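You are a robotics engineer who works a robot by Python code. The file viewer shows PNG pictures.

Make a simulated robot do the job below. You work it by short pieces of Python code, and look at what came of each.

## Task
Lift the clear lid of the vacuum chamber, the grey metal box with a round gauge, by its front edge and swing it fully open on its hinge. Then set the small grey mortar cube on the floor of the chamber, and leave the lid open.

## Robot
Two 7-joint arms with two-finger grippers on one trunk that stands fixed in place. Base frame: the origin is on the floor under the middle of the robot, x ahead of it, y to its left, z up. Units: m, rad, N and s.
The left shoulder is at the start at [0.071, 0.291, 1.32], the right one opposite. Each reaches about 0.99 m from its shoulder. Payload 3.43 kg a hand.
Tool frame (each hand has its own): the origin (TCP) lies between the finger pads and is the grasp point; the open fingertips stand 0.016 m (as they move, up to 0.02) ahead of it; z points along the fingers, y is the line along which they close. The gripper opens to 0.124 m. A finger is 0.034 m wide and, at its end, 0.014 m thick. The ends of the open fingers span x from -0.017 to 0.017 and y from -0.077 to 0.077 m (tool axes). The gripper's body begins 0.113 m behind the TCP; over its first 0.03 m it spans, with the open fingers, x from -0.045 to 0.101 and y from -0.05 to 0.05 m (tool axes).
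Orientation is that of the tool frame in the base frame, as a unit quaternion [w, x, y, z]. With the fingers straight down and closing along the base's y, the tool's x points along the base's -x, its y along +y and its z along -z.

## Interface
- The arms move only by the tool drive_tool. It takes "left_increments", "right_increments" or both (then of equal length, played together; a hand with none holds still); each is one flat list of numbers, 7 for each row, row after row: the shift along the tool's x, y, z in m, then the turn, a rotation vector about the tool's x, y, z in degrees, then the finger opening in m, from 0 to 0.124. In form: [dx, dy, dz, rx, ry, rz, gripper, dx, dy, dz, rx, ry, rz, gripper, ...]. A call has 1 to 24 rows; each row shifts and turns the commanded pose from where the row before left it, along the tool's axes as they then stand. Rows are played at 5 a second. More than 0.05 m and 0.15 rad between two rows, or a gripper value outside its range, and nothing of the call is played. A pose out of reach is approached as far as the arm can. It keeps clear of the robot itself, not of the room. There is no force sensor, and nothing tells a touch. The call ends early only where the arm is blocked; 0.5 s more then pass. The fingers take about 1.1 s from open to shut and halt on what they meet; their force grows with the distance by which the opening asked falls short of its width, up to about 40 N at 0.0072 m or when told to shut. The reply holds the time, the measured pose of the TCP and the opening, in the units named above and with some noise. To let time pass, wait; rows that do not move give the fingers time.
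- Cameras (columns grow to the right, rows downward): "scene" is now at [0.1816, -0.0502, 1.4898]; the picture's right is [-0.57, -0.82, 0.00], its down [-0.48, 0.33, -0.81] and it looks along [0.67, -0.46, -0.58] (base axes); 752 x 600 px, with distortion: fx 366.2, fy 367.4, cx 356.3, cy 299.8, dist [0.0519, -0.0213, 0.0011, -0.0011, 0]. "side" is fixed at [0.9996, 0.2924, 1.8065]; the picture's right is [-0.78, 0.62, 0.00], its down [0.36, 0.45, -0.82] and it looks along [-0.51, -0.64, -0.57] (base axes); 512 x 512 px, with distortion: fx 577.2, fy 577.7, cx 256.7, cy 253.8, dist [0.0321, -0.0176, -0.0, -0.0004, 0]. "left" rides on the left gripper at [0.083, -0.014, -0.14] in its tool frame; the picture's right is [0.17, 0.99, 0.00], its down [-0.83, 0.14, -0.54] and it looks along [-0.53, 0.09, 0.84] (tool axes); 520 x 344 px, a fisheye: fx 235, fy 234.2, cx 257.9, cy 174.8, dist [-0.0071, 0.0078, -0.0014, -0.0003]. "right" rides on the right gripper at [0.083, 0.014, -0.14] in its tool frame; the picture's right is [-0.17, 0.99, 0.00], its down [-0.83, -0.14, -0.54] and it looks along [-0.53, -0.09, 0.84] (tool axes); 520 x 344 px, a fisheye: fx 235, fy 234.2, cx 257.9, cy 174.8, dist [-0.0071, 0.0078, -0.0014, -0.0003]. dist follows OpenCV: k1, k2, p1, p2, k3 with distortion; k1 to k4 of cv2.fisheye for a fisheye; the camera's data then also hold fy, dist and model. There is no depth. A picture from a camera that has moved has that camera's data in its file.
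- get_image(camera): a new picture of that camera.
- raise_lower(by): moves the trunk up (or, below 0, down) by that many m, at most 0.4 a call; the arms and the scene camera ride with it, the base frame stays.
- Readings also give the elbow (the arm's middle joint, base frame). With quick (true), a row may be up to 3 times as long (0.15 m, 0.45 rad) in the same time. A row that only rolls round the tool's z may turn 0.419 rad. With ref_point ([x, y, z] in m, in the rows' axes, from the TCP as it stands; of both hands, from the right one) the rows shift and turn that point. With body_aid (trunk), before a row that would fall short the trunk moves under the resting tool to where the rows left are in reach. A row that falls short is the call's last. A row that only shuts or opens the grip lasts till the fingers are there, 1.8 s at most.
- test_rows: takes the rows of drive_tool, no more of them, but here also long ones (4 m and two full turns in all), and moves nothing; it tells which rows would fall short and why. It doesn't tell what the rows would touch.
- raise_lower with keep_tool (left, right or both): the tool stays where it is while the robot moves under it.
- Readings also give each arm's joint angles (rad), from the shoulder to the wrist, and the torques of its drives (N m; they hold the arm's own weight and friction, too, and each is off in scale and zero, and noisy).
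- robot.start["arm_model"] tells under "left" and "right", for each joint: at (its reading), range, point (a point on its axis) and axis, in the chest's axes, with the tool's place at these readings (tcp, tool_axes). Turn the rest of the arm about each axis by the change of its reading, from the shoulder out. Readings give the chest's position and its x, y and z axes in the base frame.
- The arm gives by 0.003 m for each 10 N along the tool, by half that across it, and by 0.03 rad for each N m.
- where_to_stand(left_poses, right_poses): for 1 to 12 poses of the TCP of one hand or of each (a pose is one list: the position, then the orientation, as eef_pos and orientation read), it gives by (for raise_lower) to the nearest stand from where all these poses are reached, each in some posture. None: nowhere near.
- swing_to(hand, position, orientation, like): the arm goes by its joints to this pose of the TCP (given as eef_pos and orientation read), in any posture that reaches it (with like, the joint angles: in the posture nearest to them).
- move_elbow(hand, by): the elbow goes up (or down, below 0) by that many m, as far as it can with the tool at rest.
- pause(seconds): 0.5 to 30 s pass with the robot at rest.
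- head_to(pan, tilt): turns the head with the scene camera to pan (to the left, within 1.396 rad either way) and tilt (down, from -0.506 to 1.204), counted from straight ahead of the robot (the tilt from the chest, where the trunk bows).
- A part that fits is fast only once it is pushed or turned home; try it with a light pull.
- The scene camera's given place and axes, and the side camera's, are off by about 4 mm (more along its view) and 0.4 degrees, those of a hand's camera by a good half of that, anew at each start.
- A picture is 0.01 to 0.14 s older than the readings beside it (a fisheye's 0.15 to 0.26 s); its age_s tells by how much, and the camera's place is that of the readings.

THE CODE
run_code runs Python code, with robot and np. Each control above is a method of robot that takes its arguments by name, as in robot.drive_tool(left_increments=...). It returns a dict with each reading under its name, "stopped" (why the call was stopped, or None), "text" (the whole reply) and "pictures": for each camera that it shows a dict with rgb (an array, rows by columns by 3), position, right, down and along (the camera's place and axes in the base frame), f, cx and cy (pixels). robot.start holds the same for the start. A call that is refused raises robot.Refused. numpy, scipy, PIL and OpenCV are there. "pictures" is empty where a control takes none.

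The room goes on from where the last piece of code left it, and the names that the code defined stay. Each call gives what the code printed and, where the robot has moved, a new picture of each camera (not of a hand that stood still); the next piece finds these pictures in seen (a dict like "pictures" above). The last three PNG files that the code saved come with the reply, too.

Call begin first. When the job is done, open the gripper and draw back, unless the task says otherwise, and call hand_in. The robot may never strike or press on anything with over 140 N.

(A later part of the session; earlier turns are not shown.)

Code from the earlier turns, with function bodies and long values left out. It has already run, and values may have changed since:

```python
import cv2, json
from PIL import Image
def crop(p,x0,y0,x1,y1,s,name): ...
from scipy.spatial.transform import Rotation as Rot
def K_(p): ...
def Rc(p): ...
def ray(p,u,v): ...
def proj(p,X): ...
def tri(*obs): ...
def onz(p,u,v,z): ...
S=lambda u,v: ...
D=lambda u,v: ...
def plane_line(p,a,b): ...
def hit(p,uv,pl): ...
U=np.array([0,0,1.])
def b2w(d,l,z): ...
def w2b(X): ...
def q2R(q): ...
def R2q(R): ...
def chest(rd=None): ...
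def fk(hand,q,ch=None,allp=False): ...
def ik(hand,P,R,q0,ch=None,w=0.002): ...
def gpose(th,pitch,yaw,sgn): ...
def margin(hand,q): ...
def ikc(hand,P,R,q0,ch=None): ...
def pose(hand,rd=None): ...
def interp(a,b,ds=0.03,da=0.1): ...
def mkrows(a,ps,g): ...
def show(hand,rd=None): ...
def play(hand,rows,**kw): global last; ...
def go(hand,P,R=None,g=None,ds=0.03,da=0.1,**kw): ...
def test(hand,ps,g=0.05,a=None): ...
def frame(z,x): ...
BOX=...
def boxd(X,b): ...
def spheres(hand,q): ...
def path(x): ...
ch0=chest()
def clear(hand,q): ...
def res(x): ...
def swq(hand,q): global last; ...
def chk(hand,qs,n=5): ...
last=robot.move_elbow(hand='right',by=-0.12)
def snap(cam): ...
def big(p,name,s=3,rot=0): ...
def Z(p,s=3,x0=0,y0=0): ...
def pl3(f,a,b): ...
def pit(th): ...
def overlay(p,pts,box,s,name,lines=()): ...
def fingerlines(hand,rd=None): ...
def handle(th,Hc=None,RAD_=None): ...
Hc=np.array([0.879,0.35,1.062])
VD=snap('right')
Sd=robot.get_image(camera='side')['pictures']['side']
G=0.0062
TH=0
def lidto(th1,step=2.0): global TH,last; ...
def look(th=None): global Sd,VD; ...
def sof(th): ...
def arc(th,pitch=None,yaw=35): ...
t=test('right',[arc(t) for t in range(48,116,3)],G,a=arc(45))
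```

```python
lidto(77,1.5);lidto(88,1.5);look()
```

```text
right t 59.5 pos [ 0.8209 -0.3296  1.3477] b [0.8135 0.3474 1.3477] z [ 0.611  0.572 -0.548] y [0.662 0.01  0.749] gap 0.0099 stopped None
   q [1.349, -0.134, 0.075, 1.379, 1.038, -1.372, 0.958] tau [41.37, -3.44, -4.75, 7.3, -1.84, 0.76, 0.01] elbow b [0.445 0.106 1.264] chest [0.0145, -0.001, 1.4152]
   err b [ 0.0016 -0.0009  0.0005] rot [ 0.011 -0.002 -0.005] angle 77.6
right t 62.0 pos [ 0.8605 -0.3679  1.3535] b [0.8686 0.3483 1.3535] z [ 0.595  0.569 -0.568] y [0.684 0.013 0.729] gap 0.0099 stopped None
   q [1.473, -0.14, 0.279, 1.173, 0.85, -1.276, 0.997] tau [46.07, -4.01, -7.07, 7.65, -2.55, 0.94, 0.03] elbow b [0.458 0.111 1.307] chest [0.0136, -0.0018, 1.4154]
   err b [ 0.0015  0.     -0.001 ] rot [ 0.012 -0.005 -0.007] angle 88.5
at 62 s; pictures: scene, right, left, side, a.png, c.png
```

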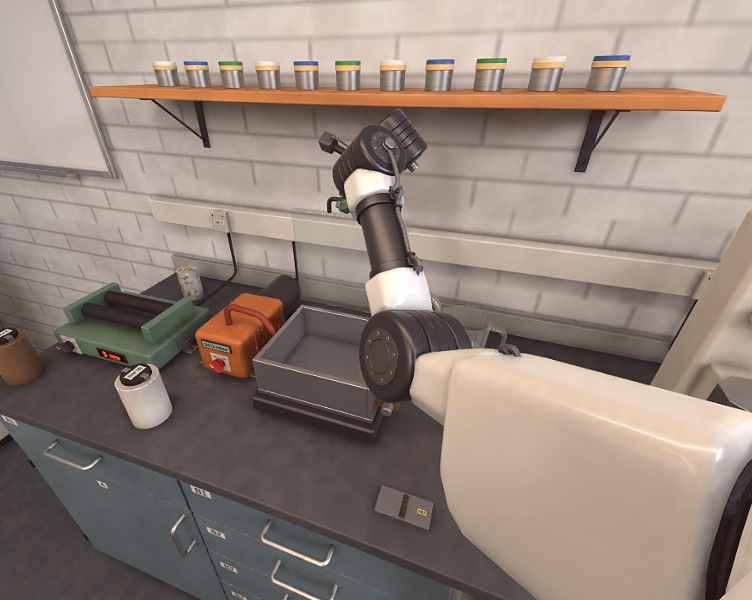

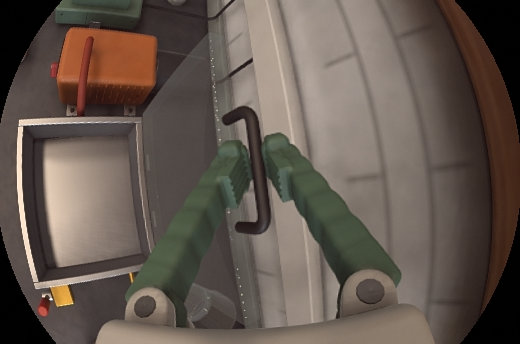

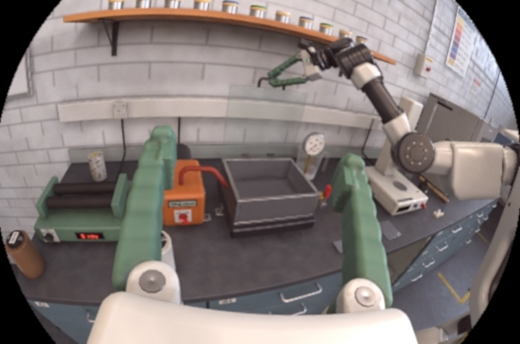

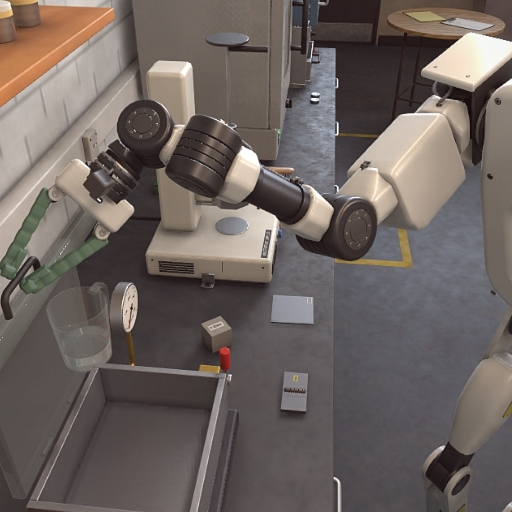

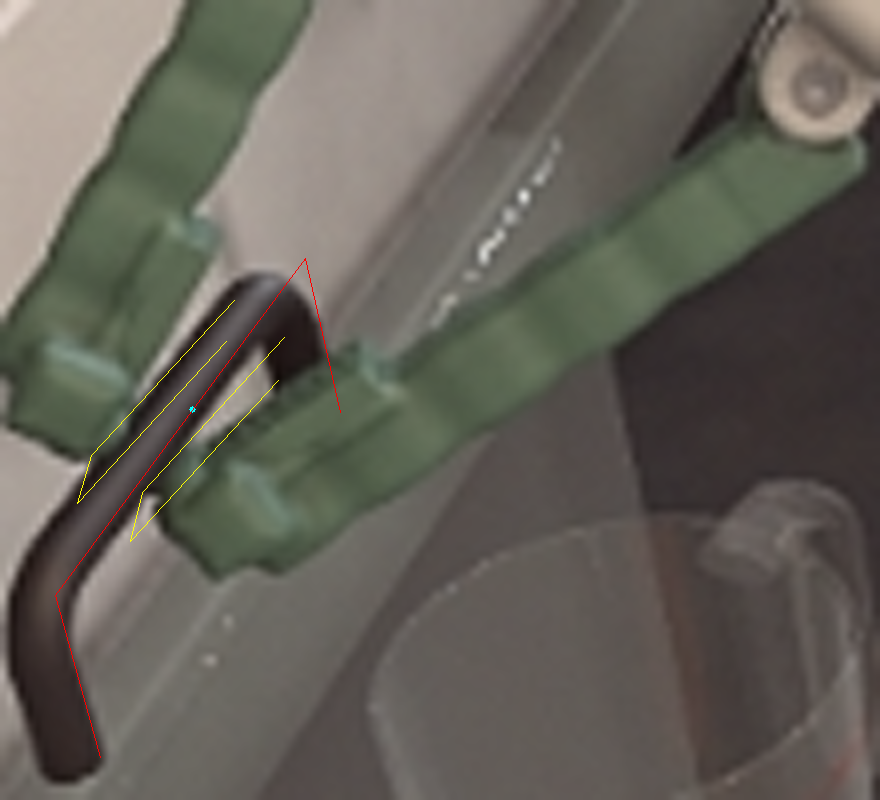

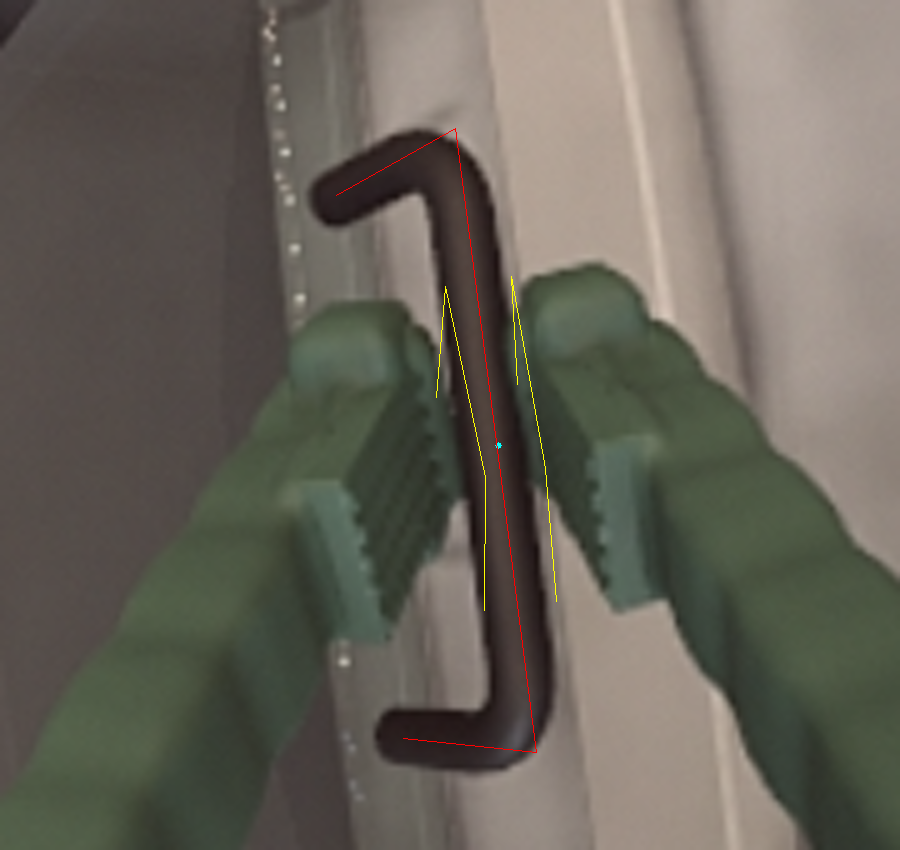

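```python
def barext(p):
    g=p['rgb'].astype(float).mean(2)
    sub=g[98:125,232:256];m=np.where(sub.min(1)<55)[0]
    sub2=g[222:245,240:272];m2=np.where(sub2.min(1)<55)[0]
    return (98+m.min() if len(m) else None,222+m2.max() if len(m2) else None)
def tang():
    P,R=arc(TH);p,_=pose('right');t=np.radians(TH);return float(w2b(p-P)@np.array([np.sin(t),0,np.cos(t)]))
print(barext(VD),tang())
ims=[]
for th in (90,92,94,96,97.5,99,100.5):
    lidto(th,0.7);v=robot.get_image(camera='right')['pictures']['right'];ims.append(v['rgb'][90:250,210:300])
    print('>>',th,'tang',round(tang(),4),barext(v))
    if tang()<-0.0015 or abs(last['right_finger_gap']-0.0099)>0.001: break
Image.fromarray(cv2.resize(np.hstack(ims),None,fx=2.5,fy=2.5,interpolation=cv2.INTER_CUBIC)).save('a.png')
```

```text
(np.int64(106), np.int64(233)) 0.0014983420853771719
right t 63.5 pos [ 0.8669 -0.3738  1.3531] b [0.8773 0.3487 1.3531] z [ 0.595  0.572 -0.565] y [0.683 0.009 0.73 ] gap 0.0099 stopped None
   q [1.492, -0.138, 0.319, 1.136, 0.808, -1.253, 1.005] tau [44.56, -2.26, -6.33, 7.36, -2.18, 1.14, -0.01] elbow b [0.464 0.114 1.314] chest [0.0154, -0.0008, 1.4157]
   err b [ 0.0001  0.0004 -0.0016] rot [ 0.007 -0.002 -0.006] angle 90.3
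>> 90 tang 0.0001 (np.int64(107), np.int64(233))
right t 65.0 pos [ 0.8738 -0.3811  1.3525] b [0.8873 0.3484 1.3525] z [ 0.593  0.569 -0.57 ] y [0.688 0.009 0.726] gap 0.0099 stopped None
   q [1.517, -0.129, 0.351, 1.089, 0.778, -1.232, 1.018] tau [47.69, -2.1, -7.07, 8.13, -2.56, 1.25, 0.0] elbow b [0.468 0.109 1.319] chest [0.0156, -0.0011, 1.4157]
   err b [ 0.      0.0001 -0.002 ] rot [ 0.009 -0.006 -0.005] angle 92.3
>> 92 tang 0.0001 (np.int64(107), np.int64(233))
right t 66.4 pos [ 0.8822 -0.3895  1.3522] b [0.8992 0.3484 1.3522] z [ 0.593  0.569 -0.57 ] y [0.688 0.009 0.726] gap 0.0099 stopped None
   q [1.539, -0.12, 0.387, 1.04, 0.738, -1.204, 1.028] tau [47.14, -2.25, -6.77, 8.03, -2.49, 1.41, -0.01] elbow b [0.471 0.111 1.333] chest [0.0156, -0.0009, 1.4157]
   err b [ 0.0018  0.0001 -0.0018] rot [ 0.006 -0.006 -0.007] angle 94.6
>> 94 tang 0.0019 (np.int64(107), np.int64(233))
right t 67.9 pos [ 0.8882 -0.3949  1.3516] b [0.9073 0.3488 1.3516] z [ 0.588  0.569 -0.575] y [0.695 0.01  0.719] gap 0.0099 stopped None
   q [1.56, -0.11, 0.41, 0.995, 0.714, -1.187, 1.042] tau [48.97, -2.48, -7.46, 8.96, -2.77, 1.56, -0.05] elbow b [0.475 0.108 1.336] chest [0.0157, -0.0012, 1.4157]
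   err b [-0.0002  0.0005 -0.0015] rot [ 0.011 -0.005 -0.004] angle 96.2
>> 96 tang -0.0001 (np.int64(107), np.int64(233))
right t 69.2 pos [ 0.8943 -0.4017  1.35  ] b [0.9164 0.3483 1.35  ] z [ 0.586  0.569 -0.577] y [0.697 0.01  0.717] gap 0.0099 stopped None
   q [1.578, -0.101, 0.433, 0.956, 0.688, -1.166, 1.051] tau [50.18, -2.92, -7.41, 8.59, -3.06, 1.58, -0.05] elbow b [0.484 0.104 1.346] chest [0.0145, -0.002, 1.4143]
   err b [ 0.0013  0.     -0.0022] rot [ 0.011 -0.005 -0.004] angle 98.1
>> 97.5 tang 0.0016 (np.int64(107), np.int64(233))
right t 70.6 pos [ 0.8967 -0.4036  1.3499] b [0.9195 0.3487 1.3499] z [ 0.583  0.573 -0.576] y [0.7   0.005 0.714] gap 0.0099 stopped None
   q [1.59, -0.096, 0.457, 0.929, 0.665, -1.152, 1.061] tau [48.08, -0.48, -6.87, 8.81, -2.88, 2.42, -0.12] elbow b [0.484 0.104 1.35 ] chest [0.0123, -0.0004, 1.4159]
   err b [-0.0031  0.0004 -0.0012] rot [ 0.01  -0.001  0.001] angle 98.7
>> 99 tang -0.0029 (np.int64(107), np.int64(234))
at 71 s; pictures: scene, right, left, side, a.png
```

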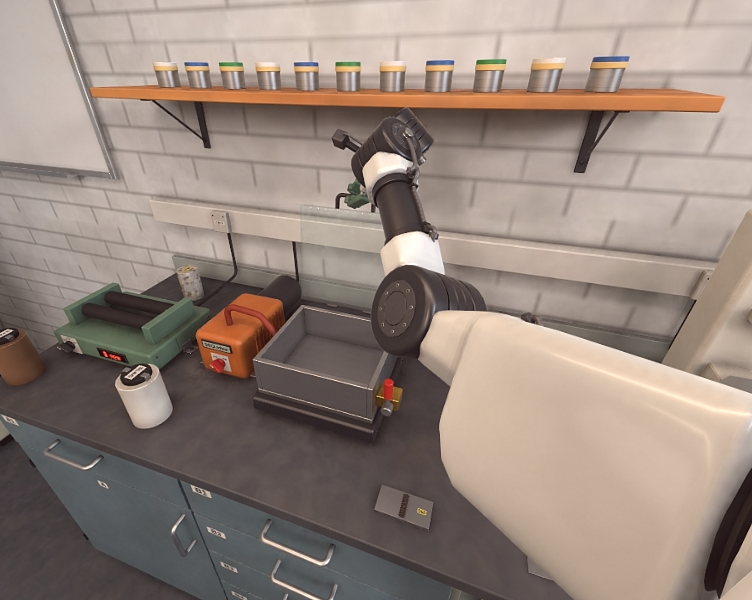

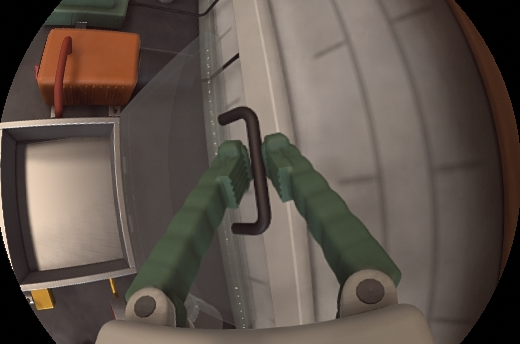

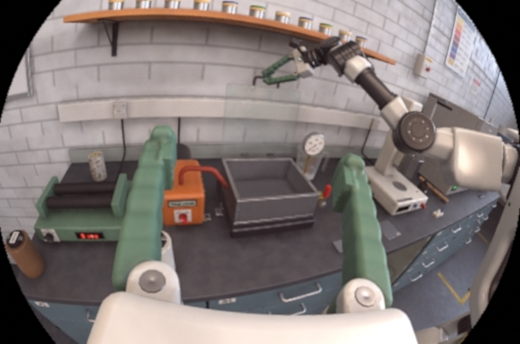

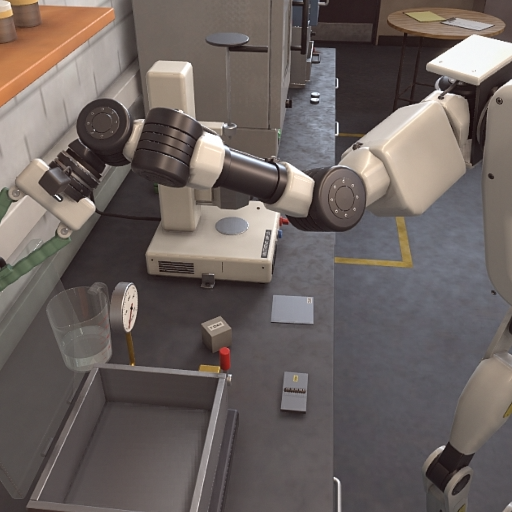

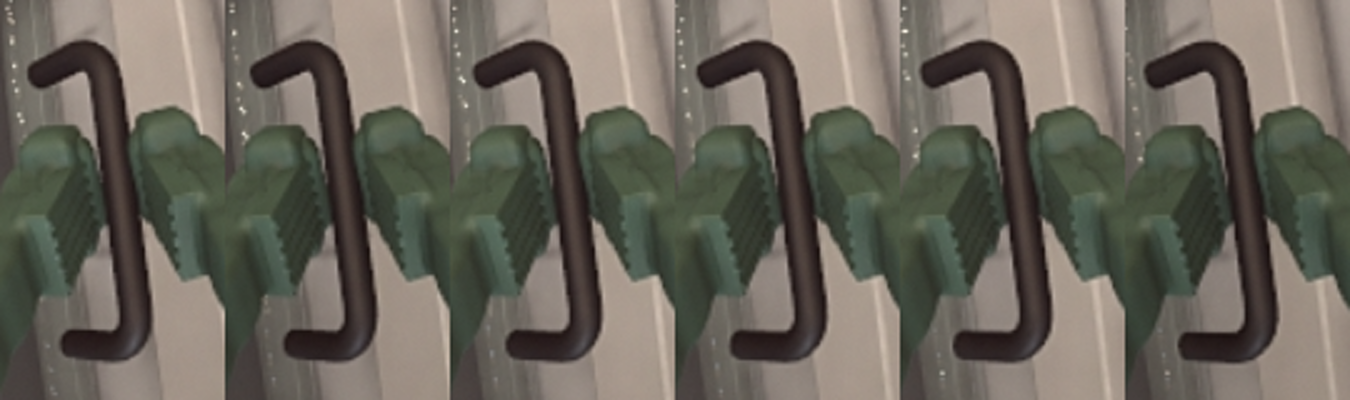

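```python
def Jac(hand,q):
    p,R,a,ax=fk(hand,q,allp=True);return np.array([np.r_[np.cross(ax[i],p-a[i]),ax[i]] for i in range(7)]).T
def avgtau(hand,n=4):
    global last
    ts=[]
    for i in range(n):
        last=robot.pause(seconds=0.5);ts.append(last[hand+'_joint torques'])
    return np.mean(ts,0)
t99=avgtau('right')
lidto(99.8,0.4);print(tang())
t100=avgtau('right')
J=Jac('right',np.array(last['right_joint angles']))
w=np.array([.3,.5,.5,1,2,3,5])
t97=np.array([50.18,-2.92,-7.41,8.59,-3.06,1.58,-0.05])
for nm,dt in (('99-97',t99-t97),('100-97',t100-t97)):
    F=np.linalg.lstsq(J[:3].T*w[:,None],dt*w,rcond=None)[0];print(nm,dt.round(2),'F by hand b',w2b(F).round(1),'res',(J[:3].T@F-dt).round(2))
VD=robot.get_image(camera='right')['pictures']['right'];crop(VD,160,60,340,270,5,'a.png')
VL=robot.get_image(camera='left')['pictures']['left'];crop(VL,210,20,400,170,6,'b.png')
Sc=robot.get_image(camera='scene')['pictures']['scene'];crop(Sc,280,90,450,330,5,'c.png')
```

```text
right t 73.7 pos [ 0.8968 -0.4036  1.35  ] b [0.9195 0.3487 1.35  ] z [ 0.577  0.576 -0.579] y [0.703 0.009 0.711] gap 0.0099 stopped None
   q [1.597, -0.093, 0.464, 0.913, 0.658, -1.152, 1.065] tau [51.72, 1.58, -6.57, 9.28, -3.49, 3.71, 0.0] elbow b [0.483 0.099 1.349] chest [0.0109, 0.0001, 1.4155]
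   err b [-0.0071  0.0005 -0.0005] rot [ 0.015  0.003 -0.   ] angle 98.7
-0.006886767887751313
99-97 [-1.67  2.42  0.69 -0.21  0.06  0.9  -0.01] F by hand b [ 5.9  1.1 -1.7] res [ 0.49 -0.06 -0.05 -0.06  0.04  0.01  0.01]
100-97 [ 1.06  4.2   0.58  0.75 -0.42  2.12  0.04] F by hand b [12.1  3.4  0.2] res [-0.26 -0.08 -0.11  0.04  0.01  0.01 -0.04]
at 76 s; pictures: scene, left, side, a.png, b.png, c.png
```

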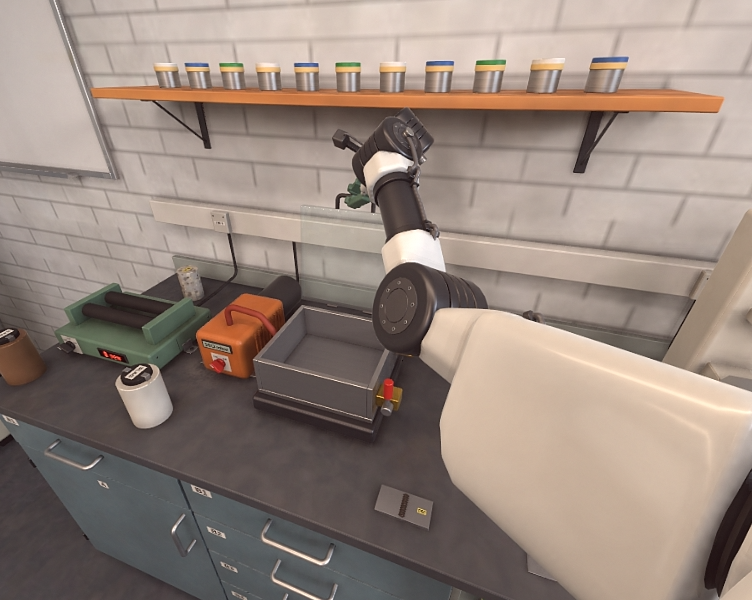

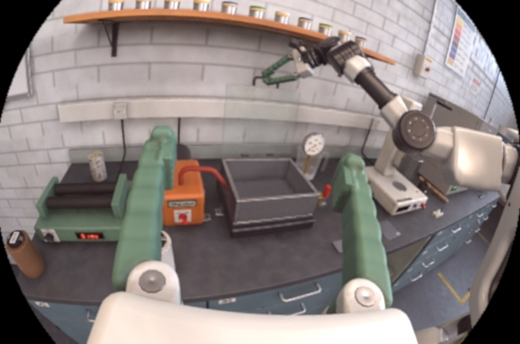

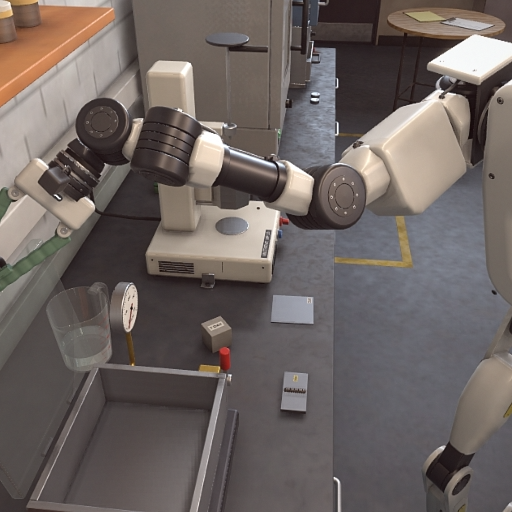

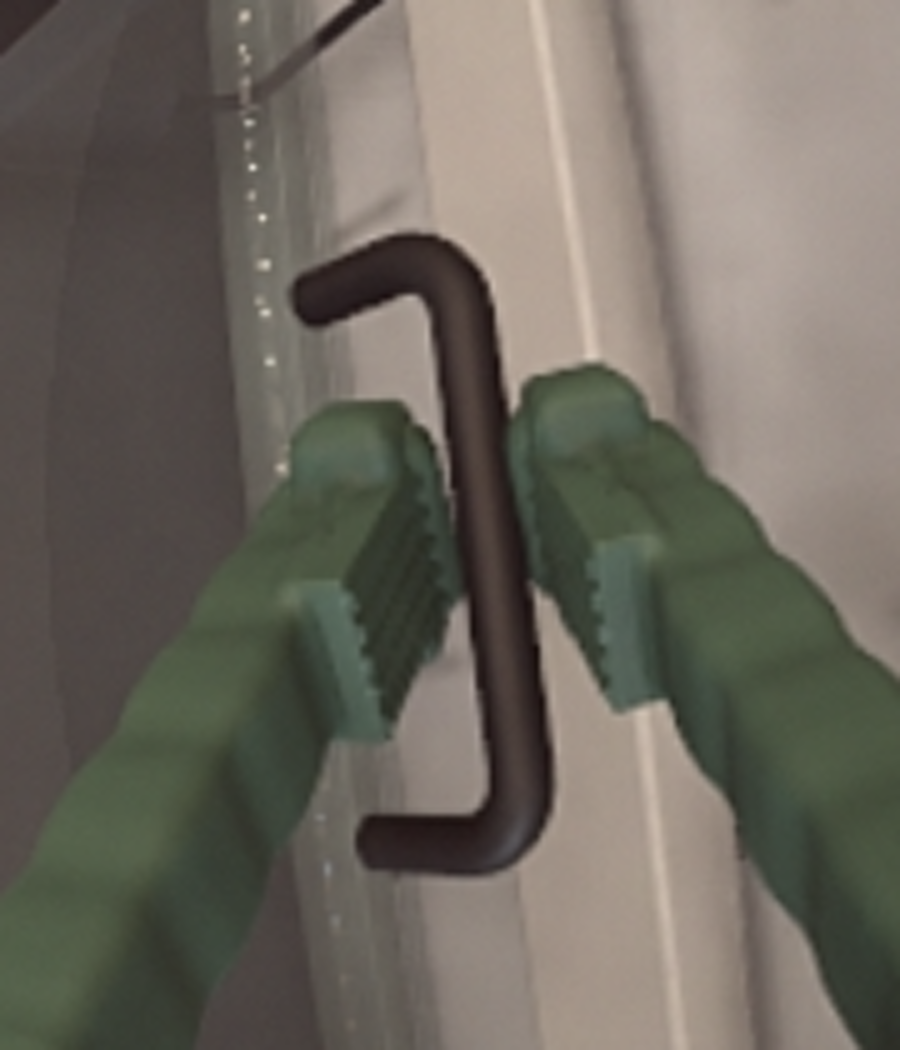

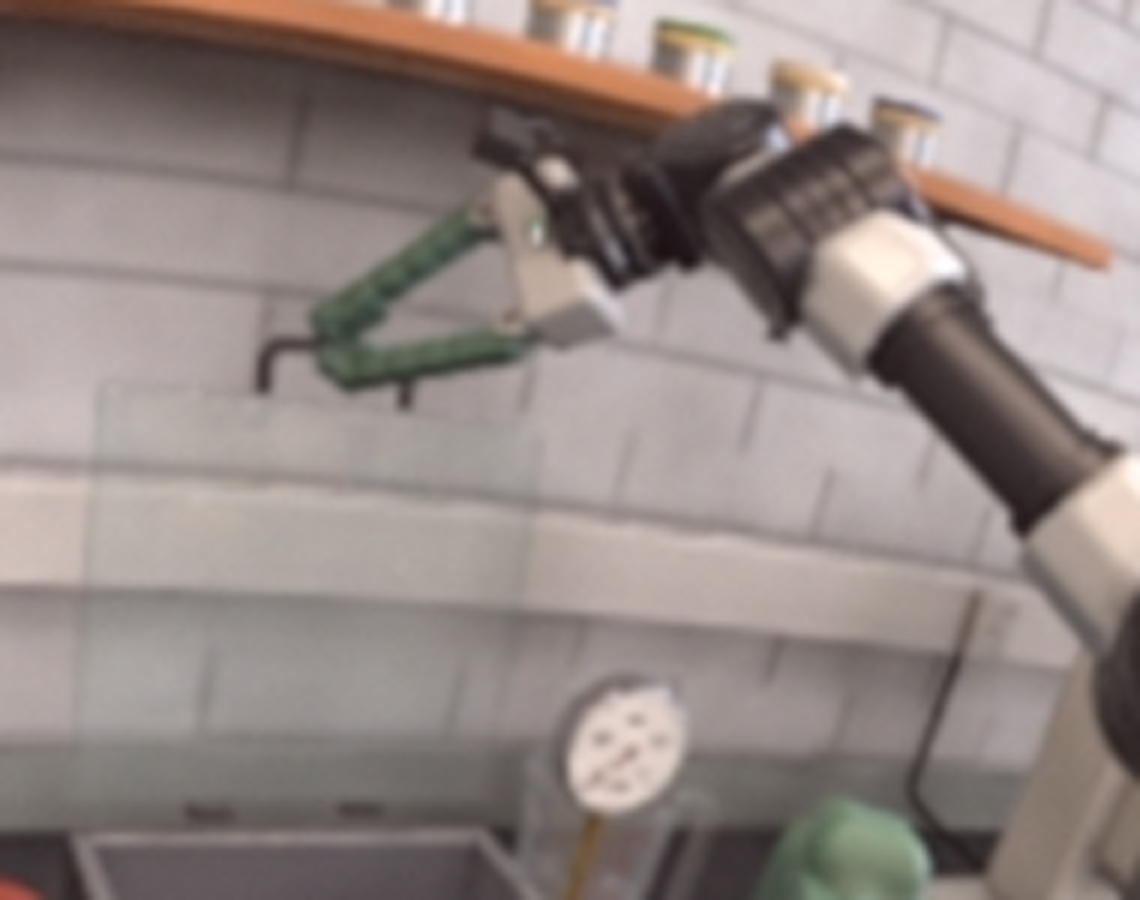

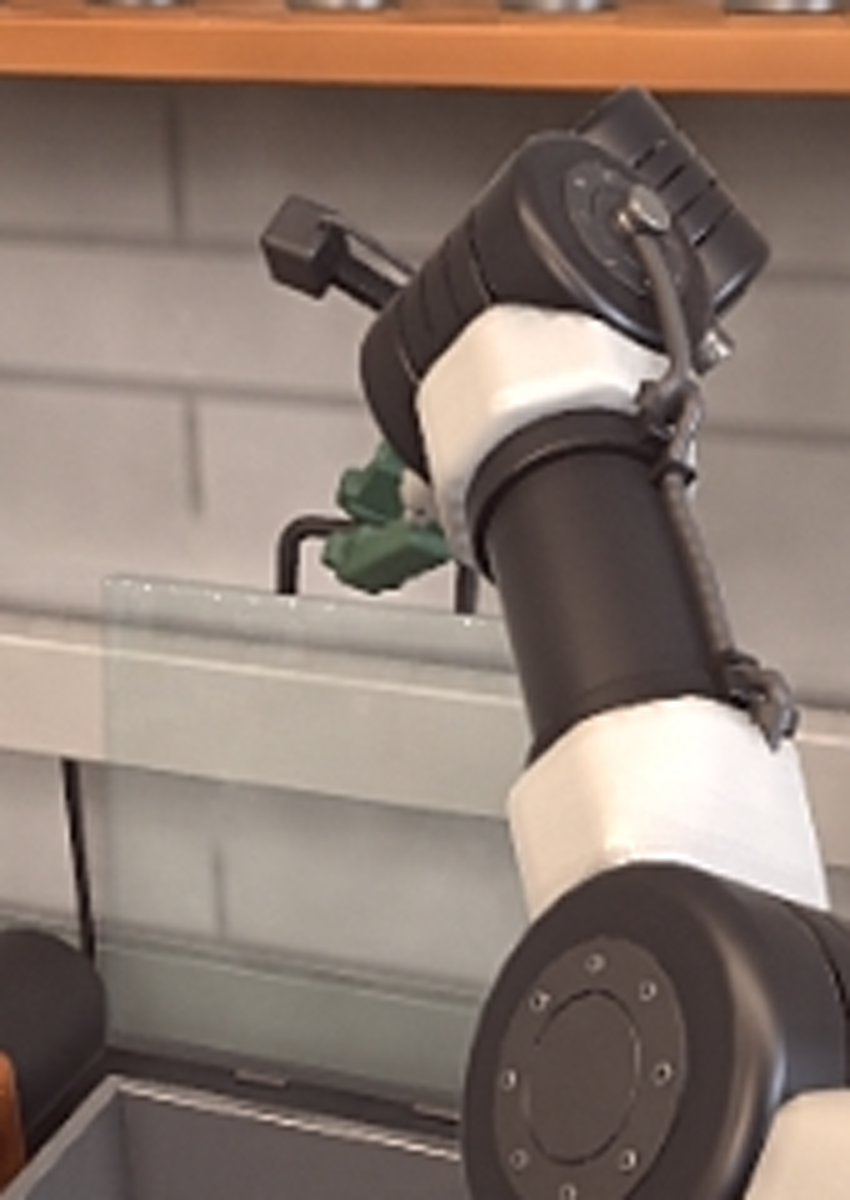

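```python
lidto(98.4,0.7)
play('right',[[0,0,0,0,0,0,0.017]]*3);show('right')
v1=snap('right')
play('right',[[0,0,-0.006,0,0,0,0.017]]*6);show('right')
v2=snap('right')
Image.fromarray(cv2.resize(np.hstack([v['rgb'][60:270,160:340] for v in (v1,v2)]),None,fx=4,fy=4,interpolation=cv2.INTER_CUBIC)).save('a.png')
```

```text
right t 76.9 pos [ 0.8967 -0.4035  1.3499] b [0.9194 0.3487 1.3499] z [ 0.581  0.572 -0.579] y [0.702 0.007 0.712] gap 0.0099 stopped None
   q [1.588, -0.098, 0.452, 0.935, 0.672, -1.159, 1.056] tau [49.5, -1.72, -7.03, 8.66, -2.89, 2.0, 0.03] elbow b [0.483 0.106 1.35 ] chest [0.0143, -0.0001, 1.4155]
   err b [-0.0002  0.0005 -0.0017] rot [ 0.015 -0.002  0.001] angle 98.6
right t 77.9 pos [ 0.899  -0.4009  1.3544] b [0.9192 0.3522 1.3544] z [ 0.591  0.576 -0.565] y [0.689 0.003 0.725] gap 0.0173 stopped None
   q [1.59, -0.103, 0.461, 0.937, 0.658, -1.143, 1.059] tau [36.94, 1.25, -4.06, 6.18, -0.99, 0.82, -0.05] elbow b [0.482 0.107 1.351] chest [0.0148, 0.0005, 1.4155]
right t 80.2 pos [ 0.8696 -0.4029  1.3735] b [0.8998 0.33   1.3735] z [ 0.594  0.575 -0.563] y [ 0.688 -0.001  0.726] gap 0.0173 stopped None
   q [1.548, -0.093, 0.36, 1.086, 0.782, -1.274, 1.0] tau [35.18, 0.46, -4.22, 5.0, -0.86, 0.46, 0.03] elbow b [0.483 0.104 1.337] chest [0.0152, 0.0003, 1.4154]
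at 81 s; pictures: scene, right, left, side, a.png
```

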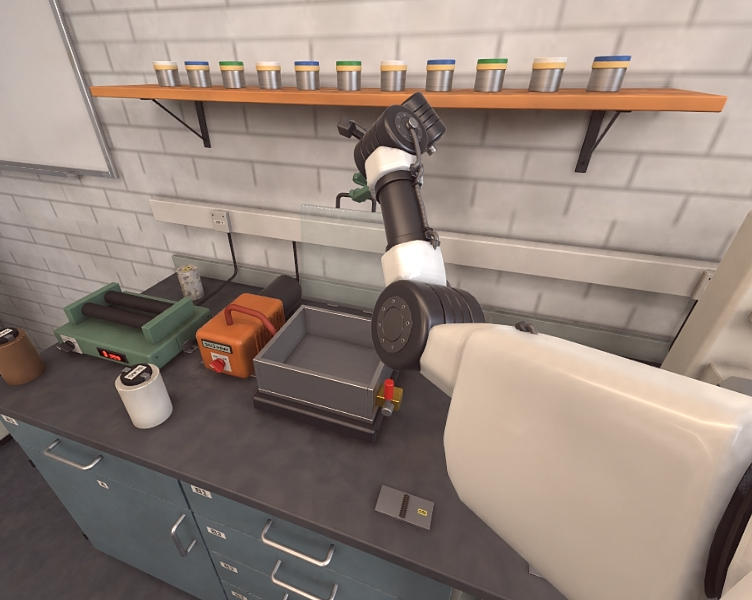

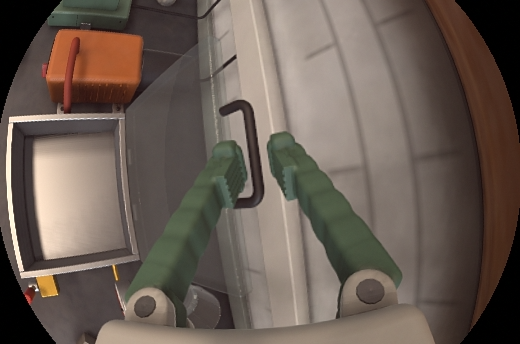

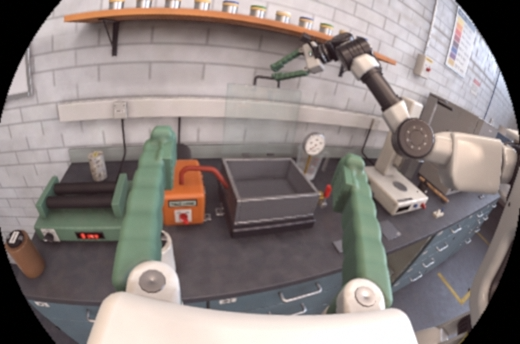

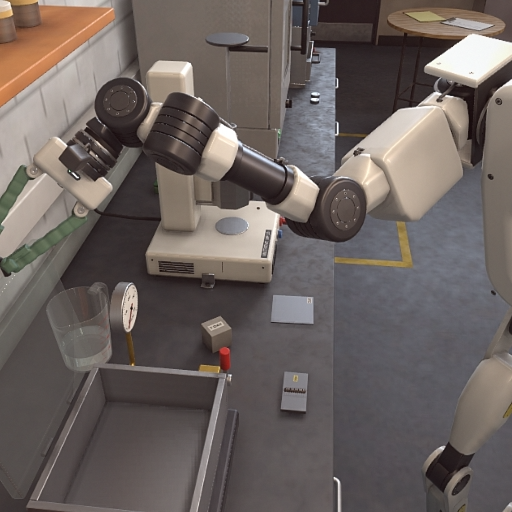

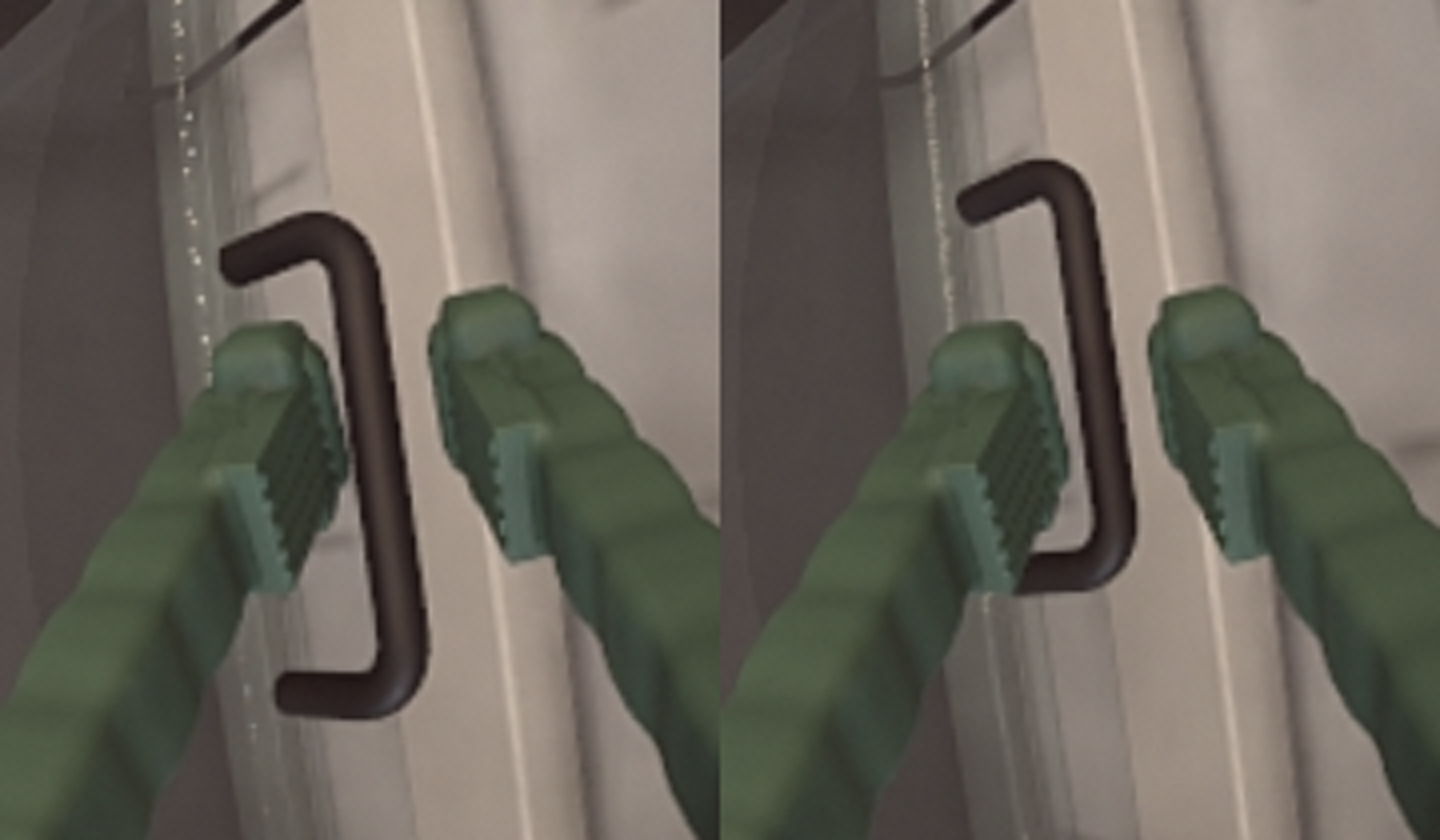

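```python
go('right',b2w(0.84,0.28,1.39),g=0.017,ds=0.015)
go('right',b2w(0.70,0.18,1.33),g=0.05,ds=0.025)
BOX['lid']=([0.86,0.2,1.05],[0.95,0.5,1.37])
qc=np.array(last['right_joint angles'])
CUBE=b2w(0.696,-0.018,0.93)
def Rdown(ang): # tool x at this azimuth (base frame)
    return frame([0,0,-1],[np.cos(np.radians(ang)),np.sin(np.radians(ang)),0])
for nm,ch in (('now',chest()),('start',ch0)):
  for ang in (84.5,174.5):
    q=qc.copy();print(nm,ang)
    for P in (b2w(0.68,0.05,1.15),CUBE+[0,0,0.1],CUBE,CUBE+[0,0,0.2],b2w(0.73,0.35,1.14),b2w(0.73,0.35,0.98)):
        q,e=ikc('right',P,Rdown(ang),q,ch);a=fk('right',q,ch,allp=True)[2]
        print('  ',w2b(P).round(2),q.round(2),round(e,4),round(margin('right',q),2),'elbow',w2b(a[3]).round(2))
```

```text
right t 82.4 pos [ 0.7901 -0.3958  1.3912] b [0.8386 0.2788 1.3912] z [ 0.591  0.569 -0.571] y [0.691 0.007 0.722] gap 0.0173 stopped None
   q [1.405, 0.077, -0.019, 1.417, 1.093, -1.641, 0.988] tau [32.18, 0.97, -0.41, 4.57, -0.67, 0.31, -0.07] elbow b [0.508 0.055 1.282] chest [0.0149, 0.0002, 1.4154]
right t 84.6 pos [ 0.6253 -0.3651  1.3319] b [0.7003 0.184  1.3319] z [ 0.591  0.569 -0.571] y [0.691 0.007 0.722] gap 0.0498 stopped None
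   q [1.072, 0.536, -0.431, 2.147, 1.122, -2.012, 1.543] tau [23.58, 4.21, 5.44, 2.48, -0.2, 0.65, -0.05] elbow b [ 0.55  -0.123  1.201] chest [0.0152, 0.0015, 1.4141]
now 84.5
   [0.68 0.05 1.15] [ 0.68  0.13  0.28  1.88  0.   -2.    1.35] 0.1396 0.01 elbow [ 0.4  -0.09  1.08]
   [ 0.7  -0.02  1.03] [ 0.57  0.15  0.43  1.8   0.   -2.    1.22] 0.0679 0.01 elbow [ 0.38 -0.13  1.06]
   [ 0.7  -0.02  0.93] [ 0.56  0.14  0.43  1.66  0.   -2.    1.22] 0.0005 0.01 elbow [ 0.38 -0.13  1.06]
   [ 0.7  -0.02  1.13] [ 0.61  0.17  0.42  1.92  0.   -2.    1.22] 0.1314 0.01 elbow [ 0.4  -0.12  1.07]
   [0.73 0.35 1.14] [ 1.6  -0.06 -0.11  0.4   0.48 -1.76  1.27] 0.0001 0.24 elbow [0.48 0.11 1.35]
   [0.73 0.35 0.98] [ 1.48 -0.03 -0.01  0.2   0.   -1.41  1.7 ] 0.0076 0.16 elbow [0.49 0.09 1.31]
now 174.5
   [0.68 0.05 1.15] [ 0.68  0.13  0.28  1.88  0.   -2.   -0.22] 0.1396 0.01 elbow [ 0.4  -0.09  1.08]
   [ 0.7  -0.02  1.03] [ 0.57  0.15  0.43  1.8   0.   -2.   -0.35] 0.0679 0.01 elbow [ 0.38 -0.13  1.06]
   [ 0.7  -0.02  0.93] [ 0.56  0.14  0.43  1.66  0.   -2.   -0.35] 0.0006 0.01 elbow [ 0.38 -0.13  1.06]
   [ 0.7  -0.02  1.13] [ 0.61  0.17  0.42  1.92  0.   -2.   -0.35] 0.1314 0.01 elbow [ 0.4  -0.12  1.07]
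   [0.73 0.35 1.14] [ 1.6  -0.06 -0.11  0.4   0.49 -1.76 -0.3 ] 0.0001 0.24 elbow [0.48 0.11 1.35]
   [0.73 0.35 0.98] [ 1.48 -0.03 -0.01  0.2   0.   -1.41  0.12] 0.0075 0.16 elbow [0.49 0.09 1.31]
start 84.5
   [0.68 0.05 1.15] [ 0.82  0.13  0.31  2.12  0.   -2.    1.33] 0.2049 0.01 elbow [ 0.42 -0.08  0.98]
   [ 0.7  -0.02  1.03] [ 0.68  0.12  0.47  2.07  0.   -2.    1.18] 0.1345 0.01 elbow [ 0.38 -0.12  0.96]
   [ 0.7  -0.02  0.93] [ 0.66  0.11  0.47  1.93  0.   -2.    1.18] 0.0704 0.01 elbow [ 0.37 -0.12  0.95]
   [ 0.7  -0.02  1.13] [ 0.74  0.15  0.46  2.16 -0.   -2.    1.18] 0.1959 0.01 elbow [ 0.4  -0.11  0.97]
   [0.73 0.35 1.14] [ 2.05  0.06  0.26  0.08 -1.17 -1.86  2.77] 0.0007 0.04 elbow [0.55 0.09 1.36]
   [0.73 0.35 0.98] [ 1.69  0.04  0.16  0.4  -1.1  -1.72  2.67] 0.0002 0.28 elbow [0.54 0.09 1.23]
start 174.5
   [0.68 0.05 1.15] [ 0.82  0.13  0.31  2.12  0.   -2.   -0.24] 0.2049 0.01 elbow [ 0.42 -0.08  0.98]
   [ 0.7  -0.02  1.03] [ 0.68  0.12  0.47  2.07  0.   -2.   -0.39] 0.1345 0.01 elbow [ 0.38 -0.12  0.96]
   [ 0.7  -0.02  0.93] [ 0.66  0.11  0.47  1.93  0.   -2.   -0.39] 0.0704 0.01 elbow [ 0.37 -0.12  0.95]
   [ 0.7  -0.02  1.13] [ 0.74  0.15  0.46  2.16  0.   -2.   -0.39] 0.1959 0.01 elbow [ 0.4  -0.11  0.97]
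   [0.73 0.35 1.14] [ 2.04 -0.12 -0.29  0.1   1.18 -1.89 -0.95] 0.0005 0.06 elbow [0.49 0.15 1.36]
   [0.73 0.35 0.98] [ 1.7  -0.11 -0.17  0.39  1.1  -1.71 -0.85] 0.0001 0.29 elbow [0.49 0.14 1.23]
at 85 s; pictures: scene, right, left, side
```

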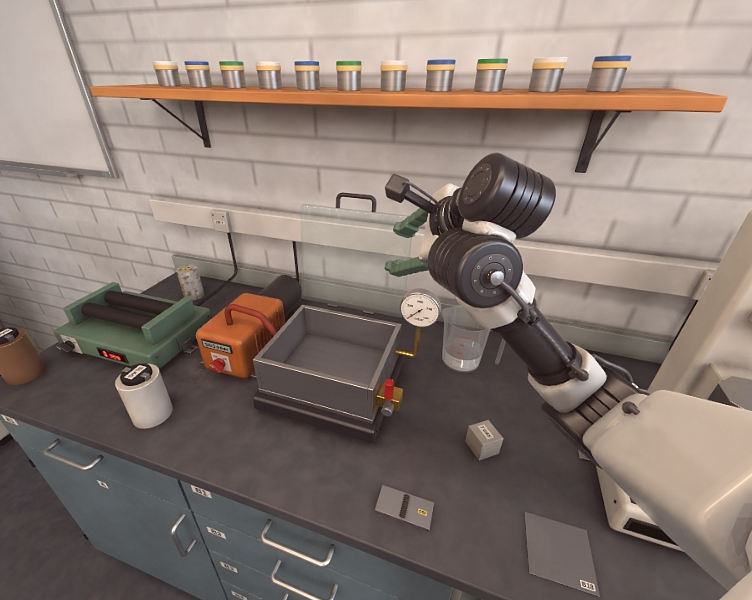

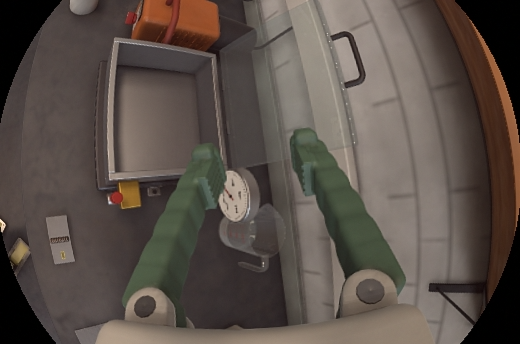

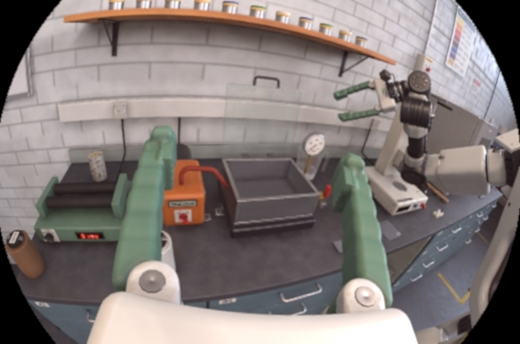

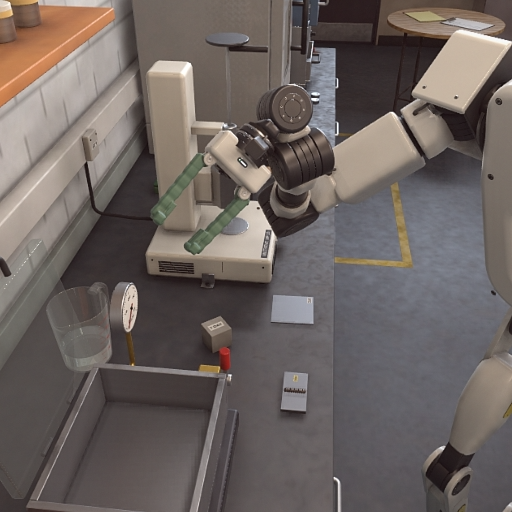

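```python
def Rtilt(ang,tilt,az=-5.5):
    d=np.array([np.cos(np.radians(az)),np.sin(np.radians(az)),0]);ax=np.cross(d,U)
    return Rot.from_rotvec(ax*np.radians(tilt)).as_matrix()@Rdown(ang)
print(Rtilt(174.5,20)[:,2])
seeds=[qc,np.array([1.2,1.0,-0.9,1.6,1.0,-1.6,0.5]),np.array([1.5,0.8,-1.2,1.4,1.3,-1.5,0.5]),np.array([1.5,1.3,-1.5,1.5,-1.0,1.6,-2]),np.array([0.8,0.6,0.3,1.7,-1,-1.8,0.5])]
for tilt in (0,15,25,35):
    print('tilt',tilt)
    for P in (CUBE,CUBE+[0,0,0.1],b2w(0.68,0.10,1.14),b2w(0.76,0.35,1.12),b2w(0.76,0.35,0.985)):
        out=[]
        for s0 in seeds:
            q,e=ikc('right',P,Rtilt(174.5,tilt),s0)
            if e<0.002 and not any(np.abs(q-o).max()<0.3 for o in out): out.append(q)
        print('  ',w2b(P).round(2),len(out))
        for q in out: print('      ',q.round(2),round(margin('right',q),2),'elbow',w2b(fk('right',q,allp=True)[2][3]).round(2))
```

```text
[ 0.3404 -0.0328 -0.9397]
tilt 0
   [ 0.7  -0.02  0.93] 1
       [ 0.56  0.15  0.42  1.66  0.02 -2.   -0.36] 0.01 elbow [ 0.38 -0.13  1.06]
   [ 0.7  -0.02  1.03] 0
   [0.68 0.1  1.14] 0
   [0.76 0.35 1.12] 0
   [0.76 0.35 0.98] 0
tilt 15
   [ 0.7  -0.02  0.93] 2
       [ 0.46  0.02  0.53  1.85  0.12 -1.8  -0.56] 0.21 elbow [ 0.32 -0.12  1.04]
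       [ 0.5  -0.04  0.66  1.84 -0.18 -1.8  -0.39] 0.21 elbow [ 0.32 -0.1   1.04]
   [ 0.7  -0.02  1.03] 0
   [0.68 0.1  1.14] 0
   [0.76 0.35 1.12] 3
       [ 1.3   0.   -0.04  0.94  0.03 -1.72  0.09] 0.28 elbow [0.48 0.07 1.24]
       [ 1.36 -0.02 -0.16  0.83  0.67 -1.7  -0.45] 0.31 elbow [0.47 0.08 1.26]
       [ 1.42  0.06  0.09  0.71 -0.94 -1.64  0.93] 0.37 elbow [0.51 0.06 1.29]
   [0.76 0.35 0.98] 2
       [ 1.2   0.02 -0.04  0.75 -0.1  -1.43  0.22] 0.42 elbow [0.47 0.05 1.21]
       [ 1.24  0.07 -0.08  0.68 -0.45 -1.39  0.55] 0.47 elbow [0.49 0.04 1.22]
tilt 25
   [ 0.7  -0.02  0.93] 2
       [ 0.43 -0.05  0.51  1.91  0.65 -1.66 -1.06] 0.35 elbow [ 0.29 -0.11  1.03]
       [ 0.45 -0.12  0.64  1.93  0.27 -1.64 -0.83] 0.28 elbow [ 0.28 -0.09  1.04]
   [ 0.7  -0.02  1.03] 1
       [ 0.51 -0.    0.57  2.09  0.18 -1.92 -0.65] 0.09 elbow [ 0.33 -0.1   1.04]
   [0.68 0.1  1.14] 0
   [0.76 0.35 1.12] 3
       [ 1.16  0.02 -0.06  1.18  0.03 -1.65  0.11] 0.36 elbow [0.46 0.04 1.2 ]
       [ 1.18  0.   -0.15  1.14  0.48 -1.64 -0.27] 0.36 elbow [0.46 0.05 1.2 ]
       [ 1.22  0.04  0.07  1.09 -0.76 -1.63  0.76] 0.38 elbow [0.48 0.04 1.22]
   [0.76 0.35 0.98] 3
       [ 1.04  0.05 -0.08  1.01 -0.16 -1.36  0.3 ] 0.45 elbow [0.45 0.02 1.16]
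       [ 1.04 -0.01 -0.05  1.01  0.18 -1.36 -0.04] 0.39 elbow [0.43 0.03 1.16]
       [ 1.08  0.12 -0.14  0.97 -0.5  -1.32  0.66] 0.52 elbow [0.47 0.01 1.17]
tilt 35
   [ 0.7  -0.02  0.93] 2
       [ 0.64 -0.27  0.82  1.93  1.08 -1.51 -1.86] 0.13 elbow [ 0.29 -0.01  1.07]
       [ 0.11  0.64  0.28  1.93 -1.08 -0.88  1.28] 0.39 elbow [ 0.39 -0.36  1.1 ]
   [ 0.7  -0.02  1.03] 1
       [ 0.45 -0.03  0.52  2.15  0.66 -1.79 -1.06] 0.22 elbow [ 0.3  -0.11  1.04]
   [0.68 0.1  1.14] 1
       [ 0.62  0.1   0.2   2.19  0.24 -1.96 -0.32] 0.04 elbow [ 0.38 -0.1   1.06]
   [0.76 0.35 1.12] 3
       [ 1.04  0.04 -0.09  1.36 -0.03 -1.53  0.18] 0.44 elbow [0.45 0.02 1.16]
       [ 1.05  0.01 -0.13  1.34  0.38 -1.52 -0.17] 0.41 elbow [0.44 0.03 1.16]
       [ 1.08  0.09 -0.03  1.3  -0.67 -1.5   0.76] 0.49 elbow [0.47 0.01 1.17]
   [0.76 0.35 0.98] 2
       [ 0.93  0.13 -0.19  1.17 -0.25 -1.22  0.49] 0.53 elbow [ 0.45 -0.02  1.13]
       [ 0.91  0.04 -0.11  1.18  0.04 -1.23  0.15] 0.44 elbow [ 0.42 -0.    1.12]
at 85 s; pictures: none, as the robot has not moved
```

```python
V1=snap('right');S1=robot.get_image(camera='side')['pictures']['side'];C1=robot.get_image(camera='scene')['pictures']['scene']
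def cropg(p,x0,y0,x1,y1,s,name,gain=1.6):
    im=np.clip(p['rgb'][y0:y1,x0:x1].astype(float)*gain,0,255).astype(np.uint8)
    Image.fromarray(cv2.resize(im,None,fx=s,fy=s,interpolation=cv2.INTER_CUBIC)).save(name)
cropg(V1,80,20,260,220,5,'a.png');cropg(S1,20,340,260,512,5,'b.png');cropg(C1,240,290,420,450,6,'c.png')
```

```text
at 85 s; pictures: scene, left, side, a.png, b.png, c.png
```

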